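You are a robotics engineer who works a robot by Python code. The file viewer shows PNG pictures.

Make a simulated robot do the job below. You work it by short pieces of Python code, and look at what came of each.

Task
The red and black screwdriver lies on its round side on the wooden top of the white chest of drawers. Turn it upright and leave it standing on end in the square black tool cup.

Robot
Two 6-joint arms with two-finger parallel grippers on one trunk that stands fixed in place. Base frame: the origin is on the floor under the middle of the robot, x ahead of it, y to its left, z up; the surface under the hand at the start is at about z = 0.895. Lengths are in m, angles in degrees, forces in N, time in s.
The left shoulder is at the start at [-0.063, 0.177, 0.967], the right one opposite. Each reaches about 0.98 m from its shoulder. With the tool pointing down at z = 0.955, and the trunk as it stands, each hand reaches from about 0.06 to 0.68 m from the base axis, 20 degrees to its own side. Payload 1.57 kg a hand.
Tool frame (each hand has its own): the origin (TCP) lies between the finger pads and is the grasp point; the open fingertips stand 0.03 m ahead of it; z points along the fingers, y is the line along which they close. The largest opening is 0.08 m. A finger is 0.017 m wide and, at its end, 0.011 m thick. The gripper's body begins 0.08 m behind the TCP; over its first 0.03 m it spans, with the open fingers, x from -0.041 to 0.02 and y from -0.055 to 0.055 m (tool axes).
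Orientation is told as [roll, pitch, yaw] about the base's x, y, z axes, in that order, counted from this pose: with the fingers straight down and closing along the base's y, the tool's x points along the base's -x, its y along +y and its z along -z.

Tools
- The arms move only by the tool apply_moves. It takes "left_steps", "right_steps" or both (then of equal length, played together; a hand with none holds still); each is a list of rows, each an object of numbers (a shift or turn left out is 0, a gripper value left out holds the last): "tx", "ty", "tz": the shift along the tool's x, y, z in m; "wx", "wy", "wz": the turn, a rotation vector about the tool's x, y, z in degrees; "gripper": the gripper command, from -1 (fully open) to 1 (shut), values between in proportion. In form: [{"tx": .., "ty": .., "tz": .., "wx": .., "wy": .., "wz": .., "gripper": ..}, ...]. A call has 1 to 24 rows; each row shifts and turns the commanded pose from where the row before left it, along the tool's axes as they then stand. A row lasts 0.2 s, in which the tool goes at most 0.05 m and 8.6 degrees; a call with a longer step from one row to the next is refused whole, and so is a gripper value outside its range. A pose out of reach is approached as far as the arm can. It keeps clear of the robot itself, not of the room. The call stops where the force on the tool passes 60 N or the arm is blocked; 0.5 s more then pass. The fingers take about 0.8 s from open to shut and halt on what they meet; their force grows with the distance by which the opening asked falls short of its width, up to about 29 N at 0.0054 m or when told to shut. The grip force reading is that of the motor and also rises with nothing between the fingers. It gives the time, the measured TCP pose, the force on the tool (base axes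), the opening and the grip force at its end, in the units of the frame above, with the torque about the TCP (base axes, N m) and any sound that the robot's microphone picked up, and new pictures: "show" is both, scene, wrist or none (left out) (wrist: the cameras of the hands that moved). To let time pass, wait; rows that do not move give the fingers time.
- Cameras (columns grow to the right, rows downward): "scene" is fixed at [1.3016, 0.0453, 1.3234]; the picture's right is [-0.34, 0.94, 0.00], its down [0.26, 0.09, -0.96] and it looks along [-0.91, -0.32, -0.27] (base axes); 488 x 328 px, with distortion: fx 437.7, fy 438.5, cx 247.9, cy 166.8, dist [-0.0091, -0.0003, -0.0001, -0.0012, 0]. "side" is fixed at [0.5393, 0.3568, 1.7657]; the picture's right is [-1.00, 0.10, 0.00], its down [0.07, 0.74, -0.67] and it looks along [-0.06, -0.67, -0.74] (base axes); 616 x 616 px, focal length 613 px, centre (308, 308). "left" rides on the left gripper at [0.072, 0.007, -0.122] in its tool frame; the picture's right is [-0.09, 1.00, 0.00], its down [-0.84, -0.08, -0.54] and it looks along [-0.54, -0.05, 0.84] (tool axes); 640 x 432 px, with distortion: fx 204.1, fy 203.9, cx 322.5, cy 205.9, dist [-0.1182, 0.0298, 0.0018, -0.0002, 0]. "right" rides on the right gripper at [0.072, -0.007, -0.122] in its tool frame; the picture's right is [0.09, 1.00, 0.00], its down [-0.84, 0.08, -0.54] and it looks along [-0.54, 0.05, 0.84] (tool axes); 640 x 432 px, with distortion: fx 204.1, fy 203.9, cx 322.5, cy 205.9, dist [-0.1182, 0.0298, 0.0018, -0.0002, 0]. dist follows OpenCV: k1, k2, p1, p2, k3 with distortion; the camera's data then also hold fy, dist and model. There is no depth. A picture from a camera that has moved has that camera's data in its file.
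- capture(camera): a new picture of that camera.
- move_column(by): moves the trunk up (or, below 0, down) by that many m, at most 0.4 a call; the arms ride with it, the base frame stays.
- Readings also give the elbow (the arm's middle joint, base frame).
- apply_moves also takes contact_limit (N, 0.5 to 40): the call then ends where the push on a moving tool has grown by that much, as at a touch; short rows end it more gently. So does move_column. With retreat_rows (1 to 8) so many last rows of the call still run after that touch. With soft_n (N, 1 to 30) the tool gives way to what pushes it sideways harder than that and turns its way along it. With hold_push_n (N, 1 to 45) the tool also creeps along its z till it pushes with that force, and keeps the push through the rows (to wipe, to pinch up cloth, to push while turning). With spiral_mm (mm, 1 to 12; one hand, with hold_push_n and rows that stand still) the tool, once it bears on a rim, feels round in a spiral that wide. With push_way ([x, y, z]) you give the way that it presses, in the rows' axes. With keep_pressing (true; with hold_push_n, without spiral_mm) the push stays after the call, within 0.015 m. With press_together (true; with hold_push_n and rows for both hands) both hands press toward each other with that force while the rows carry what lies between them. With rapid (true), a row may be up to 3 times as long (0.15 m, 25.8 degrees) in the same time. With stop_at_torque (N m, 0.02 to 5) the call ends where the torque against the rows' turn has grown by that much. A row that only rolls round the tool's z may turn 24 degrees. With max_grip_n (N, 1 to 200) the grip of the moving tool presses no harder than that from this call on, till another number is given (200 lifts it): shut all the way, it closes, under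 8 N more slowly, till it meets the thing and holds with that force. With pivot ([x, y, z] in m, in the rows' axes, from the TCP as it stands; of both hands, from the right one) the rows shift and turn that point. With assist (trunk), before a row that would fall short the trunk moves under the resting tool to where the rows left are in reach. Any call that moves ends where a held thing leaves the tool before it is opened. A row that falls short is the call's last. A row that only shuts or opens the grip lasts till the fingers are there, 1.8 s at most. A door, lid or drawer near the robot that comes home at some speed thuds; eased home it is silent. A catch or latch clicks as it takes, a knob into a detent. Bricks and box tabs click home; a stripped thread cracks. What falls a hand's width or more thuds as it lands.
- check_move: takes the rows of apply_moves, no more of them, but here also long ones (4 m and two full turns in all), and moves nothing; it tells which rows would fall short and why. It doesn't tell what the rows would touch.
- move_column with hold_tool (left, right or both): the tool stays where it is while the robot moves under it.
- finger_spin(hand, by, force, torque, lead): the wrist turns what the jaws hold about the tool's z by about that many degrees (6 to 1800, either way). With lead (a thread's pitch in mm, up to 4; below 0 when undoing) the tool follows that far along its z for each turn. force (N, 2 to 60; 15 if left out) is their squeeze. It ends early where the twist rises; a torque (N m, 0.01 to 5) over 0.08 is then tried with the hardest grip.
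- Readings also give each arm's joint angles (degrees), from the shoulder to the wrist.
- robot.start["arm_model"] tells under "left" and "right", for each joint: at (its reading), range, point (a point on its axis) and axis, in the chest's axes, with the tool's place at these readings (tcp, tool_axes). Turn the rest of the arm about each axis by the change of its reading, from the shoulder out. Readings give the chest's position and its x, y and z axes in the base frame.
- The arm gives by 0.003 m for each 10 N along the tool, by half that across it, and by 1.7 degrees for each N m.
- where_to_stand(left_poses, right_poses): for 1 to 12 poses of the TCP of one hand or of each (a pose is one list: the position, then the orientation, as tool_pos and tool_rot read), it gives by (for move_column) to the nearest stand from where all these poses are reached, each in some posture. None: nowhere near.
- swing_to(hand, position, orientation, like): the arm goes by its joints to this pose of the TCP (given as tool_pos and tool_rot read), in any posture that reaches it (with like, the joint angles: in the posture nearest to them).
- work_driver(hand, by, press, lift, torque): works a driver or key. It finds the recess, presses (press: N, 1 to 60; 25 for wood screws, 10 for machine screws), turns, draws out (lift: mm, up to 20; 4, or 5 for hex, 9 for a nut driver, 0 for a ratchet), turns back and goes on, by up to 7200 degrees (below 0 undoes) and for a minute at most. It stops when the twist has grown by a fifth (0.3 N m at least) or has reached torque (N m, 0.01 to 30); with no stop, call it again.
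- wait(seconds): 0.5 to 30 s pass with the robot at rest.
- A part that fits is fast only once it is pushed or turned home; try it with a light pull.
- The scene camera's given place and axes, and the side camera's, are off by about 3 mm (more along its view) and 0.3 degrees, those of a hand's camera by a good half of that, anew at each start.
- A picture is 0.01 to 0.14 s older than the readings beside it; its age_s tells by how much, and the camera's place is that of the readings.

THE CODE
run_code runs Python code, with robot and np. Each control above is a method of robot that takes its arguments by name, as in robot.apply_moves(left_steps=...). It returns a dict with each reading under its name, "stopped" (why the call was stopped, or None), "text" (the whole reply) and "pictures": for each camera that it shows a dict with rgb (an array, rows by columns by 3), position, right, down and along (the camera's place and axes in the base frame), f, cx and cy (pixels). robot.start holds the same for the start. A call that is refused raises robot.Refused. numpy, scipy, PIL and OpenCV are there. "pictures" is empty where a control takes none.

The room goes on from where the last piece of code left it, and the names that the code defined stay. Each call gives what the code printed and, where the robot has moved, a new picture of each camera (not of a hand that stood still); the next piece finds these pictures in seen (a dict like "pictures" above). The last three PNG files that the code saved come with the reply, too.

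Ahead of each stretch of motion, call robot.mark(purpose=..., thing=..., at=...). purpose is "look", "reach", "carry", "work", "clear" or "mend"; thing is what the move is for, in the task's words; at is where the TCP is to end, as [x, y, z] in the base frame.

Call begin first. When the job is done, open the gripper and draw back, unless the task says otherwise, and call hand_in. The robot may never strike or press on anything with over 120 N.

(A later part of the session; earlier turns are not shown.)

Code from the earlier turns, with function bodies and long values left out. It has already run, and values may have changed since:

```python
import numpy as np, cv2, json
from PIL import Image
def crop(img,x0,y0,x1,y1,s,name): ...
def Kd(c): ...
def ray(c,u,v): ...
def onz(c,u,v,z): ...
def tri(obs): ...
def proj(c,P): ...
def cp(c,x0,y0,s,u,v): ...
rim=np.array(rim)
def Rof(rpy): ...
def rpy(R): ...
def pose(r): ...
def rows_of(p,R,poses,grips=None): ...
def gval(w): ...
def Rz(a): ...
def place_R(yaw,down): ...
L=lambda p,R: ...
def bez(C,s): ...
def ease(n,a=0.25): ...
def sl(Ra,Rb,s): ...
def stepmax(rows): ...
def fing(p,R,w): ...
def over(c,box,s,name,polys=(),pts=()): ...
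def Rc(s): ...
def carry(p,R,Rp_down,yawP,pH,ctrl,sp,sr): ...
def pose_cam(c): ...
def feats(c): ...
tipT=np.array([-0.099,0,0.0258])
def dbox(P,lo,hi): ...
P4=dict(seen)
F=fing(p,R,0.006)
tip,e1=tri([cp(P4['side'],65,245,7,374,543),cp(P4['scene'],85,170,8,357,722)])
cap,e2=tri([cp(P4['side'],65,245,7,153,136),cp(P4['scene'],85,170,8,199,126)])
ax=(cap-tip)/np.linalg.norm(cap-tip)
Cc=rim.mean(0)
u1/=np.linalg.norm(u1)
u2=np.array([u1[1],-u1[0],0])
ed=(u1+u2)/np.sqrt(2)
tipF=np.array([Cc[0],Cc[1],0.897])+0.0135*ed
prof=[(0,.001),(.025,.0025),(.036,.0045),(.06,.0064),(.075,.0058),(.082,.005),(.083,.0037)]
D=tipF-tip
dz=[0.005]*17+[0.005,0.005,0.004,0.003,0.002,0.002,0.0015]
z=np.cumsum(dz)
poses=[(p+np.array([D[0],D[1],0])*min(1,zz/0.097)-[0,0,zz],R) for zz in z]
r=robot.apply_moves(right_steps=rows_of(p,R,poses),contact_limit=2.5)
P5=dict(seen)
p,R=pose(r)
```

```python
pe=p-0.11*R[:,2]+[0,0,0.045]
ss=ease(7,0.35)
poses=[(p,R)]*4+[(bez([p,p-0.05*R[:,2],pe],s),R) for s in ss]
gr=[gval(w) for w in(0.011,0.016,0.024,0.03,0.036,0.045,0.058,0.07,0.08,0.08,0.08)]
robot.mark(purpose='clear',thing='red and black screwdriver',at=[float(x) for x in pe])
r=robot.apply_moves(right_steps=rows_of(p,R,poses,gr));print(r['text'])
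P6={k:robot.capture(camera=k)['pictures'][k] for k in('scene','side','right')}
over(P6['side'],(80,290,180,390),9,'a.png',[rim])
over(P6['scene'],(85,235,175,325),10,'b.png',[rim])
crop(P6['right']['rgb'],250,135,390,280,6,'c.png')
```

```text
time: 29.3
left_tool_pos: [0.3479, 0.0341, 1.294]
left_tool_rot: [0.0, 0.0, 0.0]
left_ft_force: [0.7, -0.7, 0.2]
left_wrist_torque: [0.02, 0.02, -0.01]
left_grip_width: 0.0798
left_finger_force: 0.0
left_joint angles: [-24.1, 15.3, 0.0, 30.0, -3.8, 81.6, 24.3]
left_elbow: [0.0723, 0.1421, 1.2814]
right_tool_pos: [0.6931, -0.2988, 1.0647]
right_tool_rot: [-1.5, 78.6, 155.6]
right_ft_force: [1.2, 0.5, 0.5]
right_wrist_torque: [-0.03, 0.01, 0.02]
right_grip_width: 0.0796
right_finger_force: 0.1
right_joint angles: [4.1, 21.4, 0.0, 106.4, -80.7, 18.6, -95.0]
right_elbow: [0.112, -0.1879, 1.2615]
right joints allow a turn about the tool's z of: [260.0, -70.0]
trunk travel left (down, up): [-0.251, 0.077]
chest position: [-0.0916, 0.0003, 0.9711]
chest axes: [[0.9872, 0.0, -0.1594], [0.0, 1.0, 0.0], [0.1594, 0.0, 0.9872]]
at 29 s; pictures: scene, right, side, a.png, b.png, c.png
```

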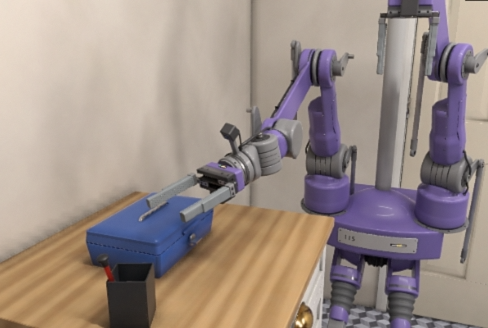

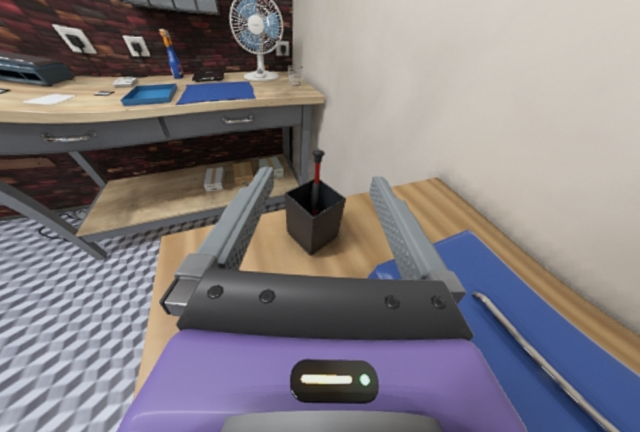

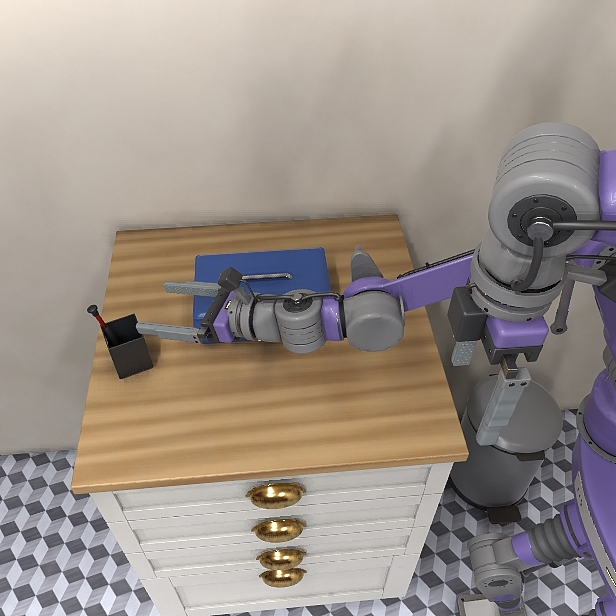

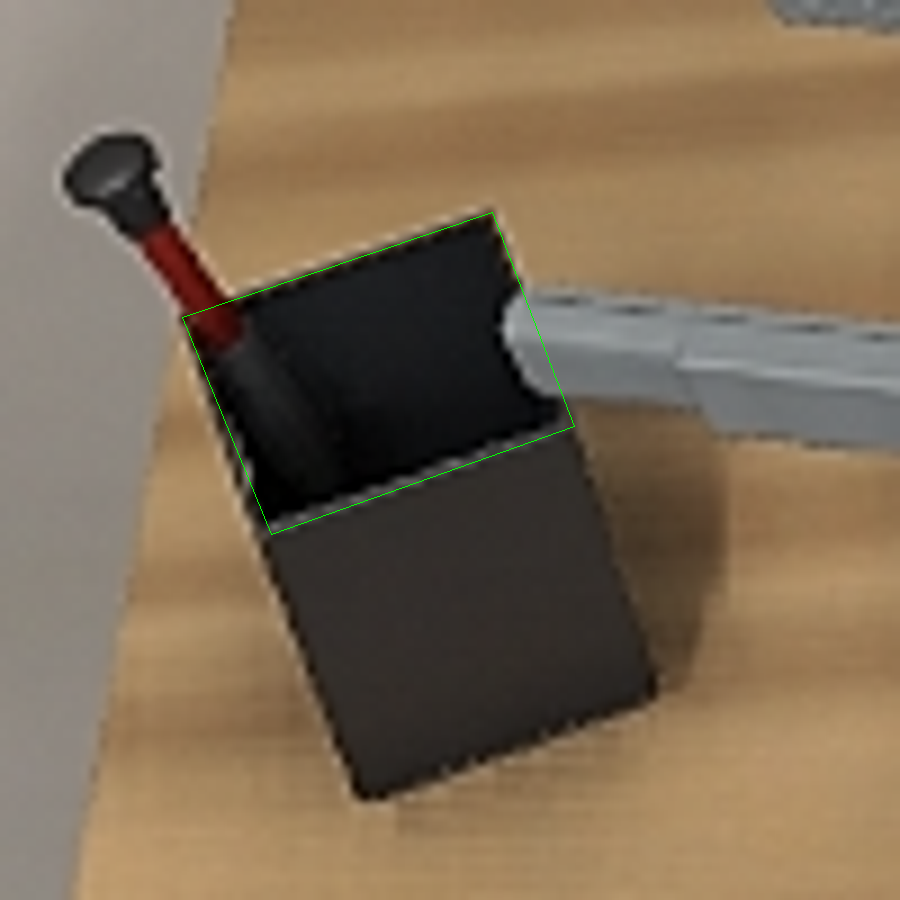

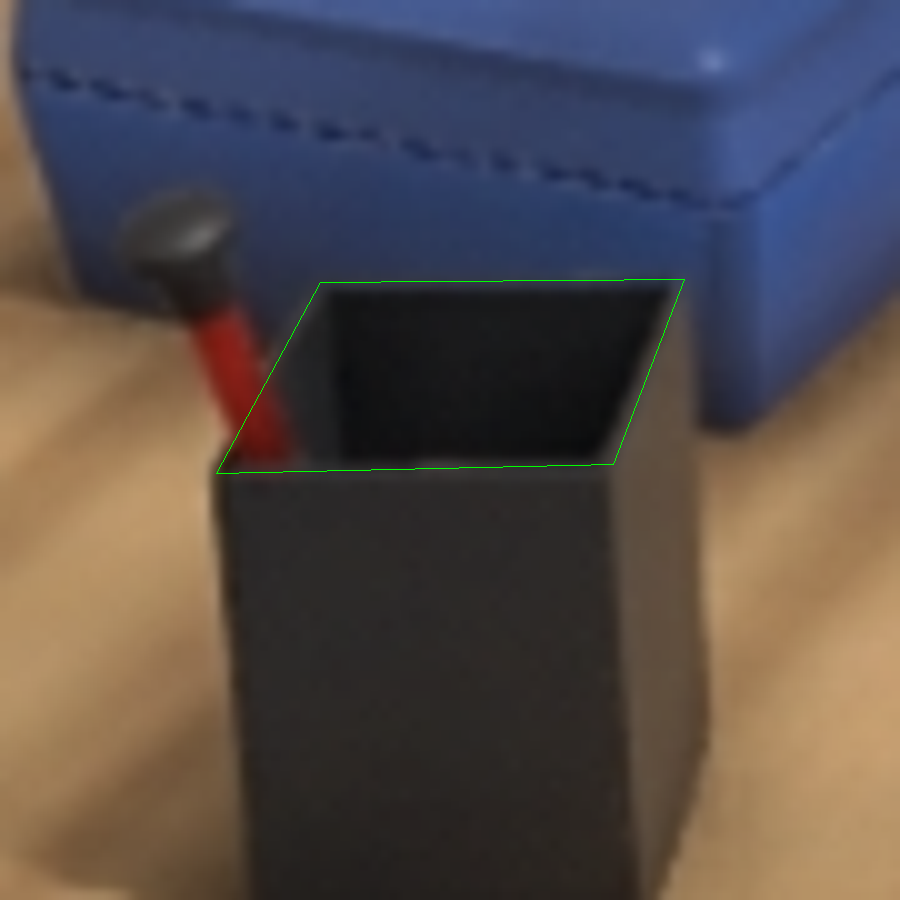

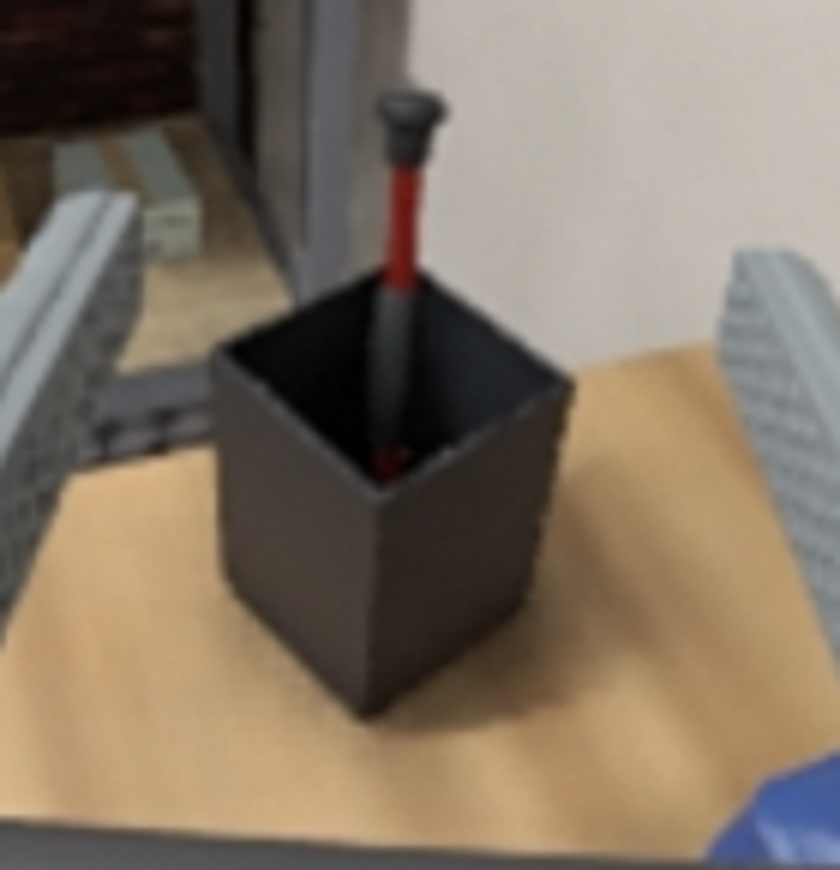

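```python
cap,e2=tri([cp(P6['side'],80,290,9,111,171),cp(P6['scene'],85,235,10,178,240),cp(P6['right'],250,135,6,412+10,110)])
g1,e3=tri([cp(P6['side'],80,290,9,226,340),cp(P6['right'],250,135,6,398+10,288)])
print(cap,e2,g1,e3)
a=cap-g1;print('lean',np.degrees(np.arccos(a[2]/np.linalg.norm(a))),'from set-down tip',np.degrees(np.arctan2(np.linalg.norm((cap-tipF)[:2]),cap[2]-0.8965)))
r=robot.wait(seconds=2);print(r['stopped'],[l for l in r['text'].splitlines() if 'heard' in l])
P7={k:robot.capture(camera=k)['pictures'][k] for k in('scene','side')}
a=np.hstack([P6['scene']['rgb'][245:300,90:165],P7['scene']['rgb'][245:300,90:165]])
b=np.hstack([P6['side']['rgb'][295:350,80:155],P7['side']['rgb'][295:350,80:155]])
Image.fromarray(np.vstack([a,b])).resize((150*8,110*8),Image.BICUBIC).save('a.png')
print(np.abs(P6['side']['rgb'][300:345,82:125].astype(int)-P7['side']['rgb'][300:345,82:125]).max())
```

```text
[ 0.8278 -0.352   1.019 ] [0.0006, 0.0009, 0.0011] [ 0.8183 -0.3488  0.9747] [0.0007, 0.0007]
lean 12.801665521369802 from set-down tip 14.356462505108118
None []
5
at 31 s; pictures: scene, side, a.png
```

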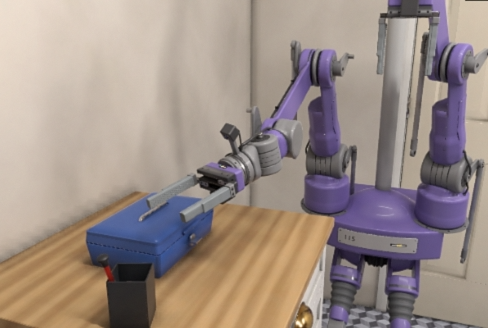

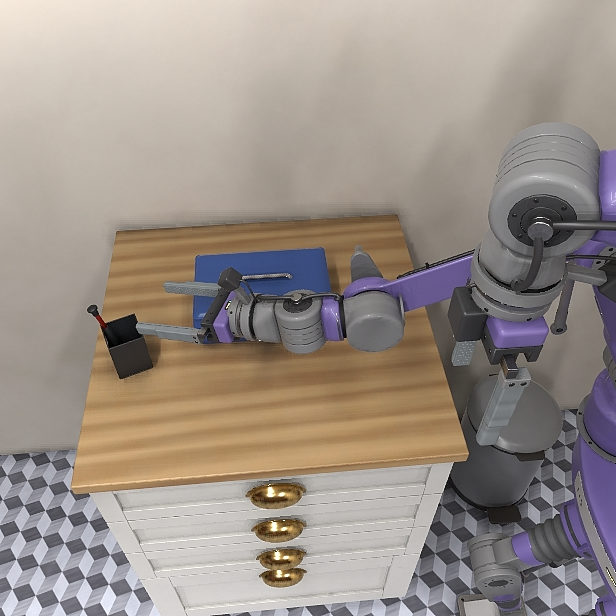

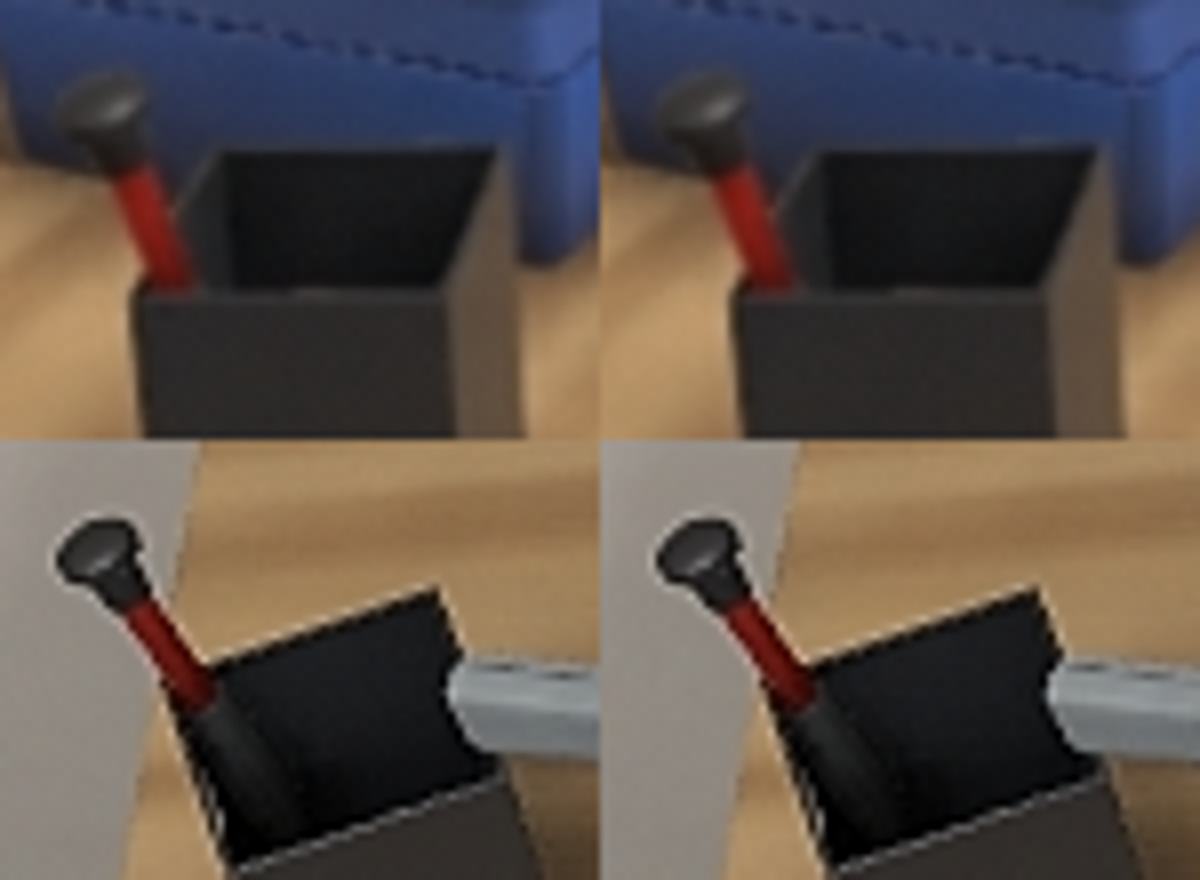

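Request:
hand_in()

```text
Handed in.
```

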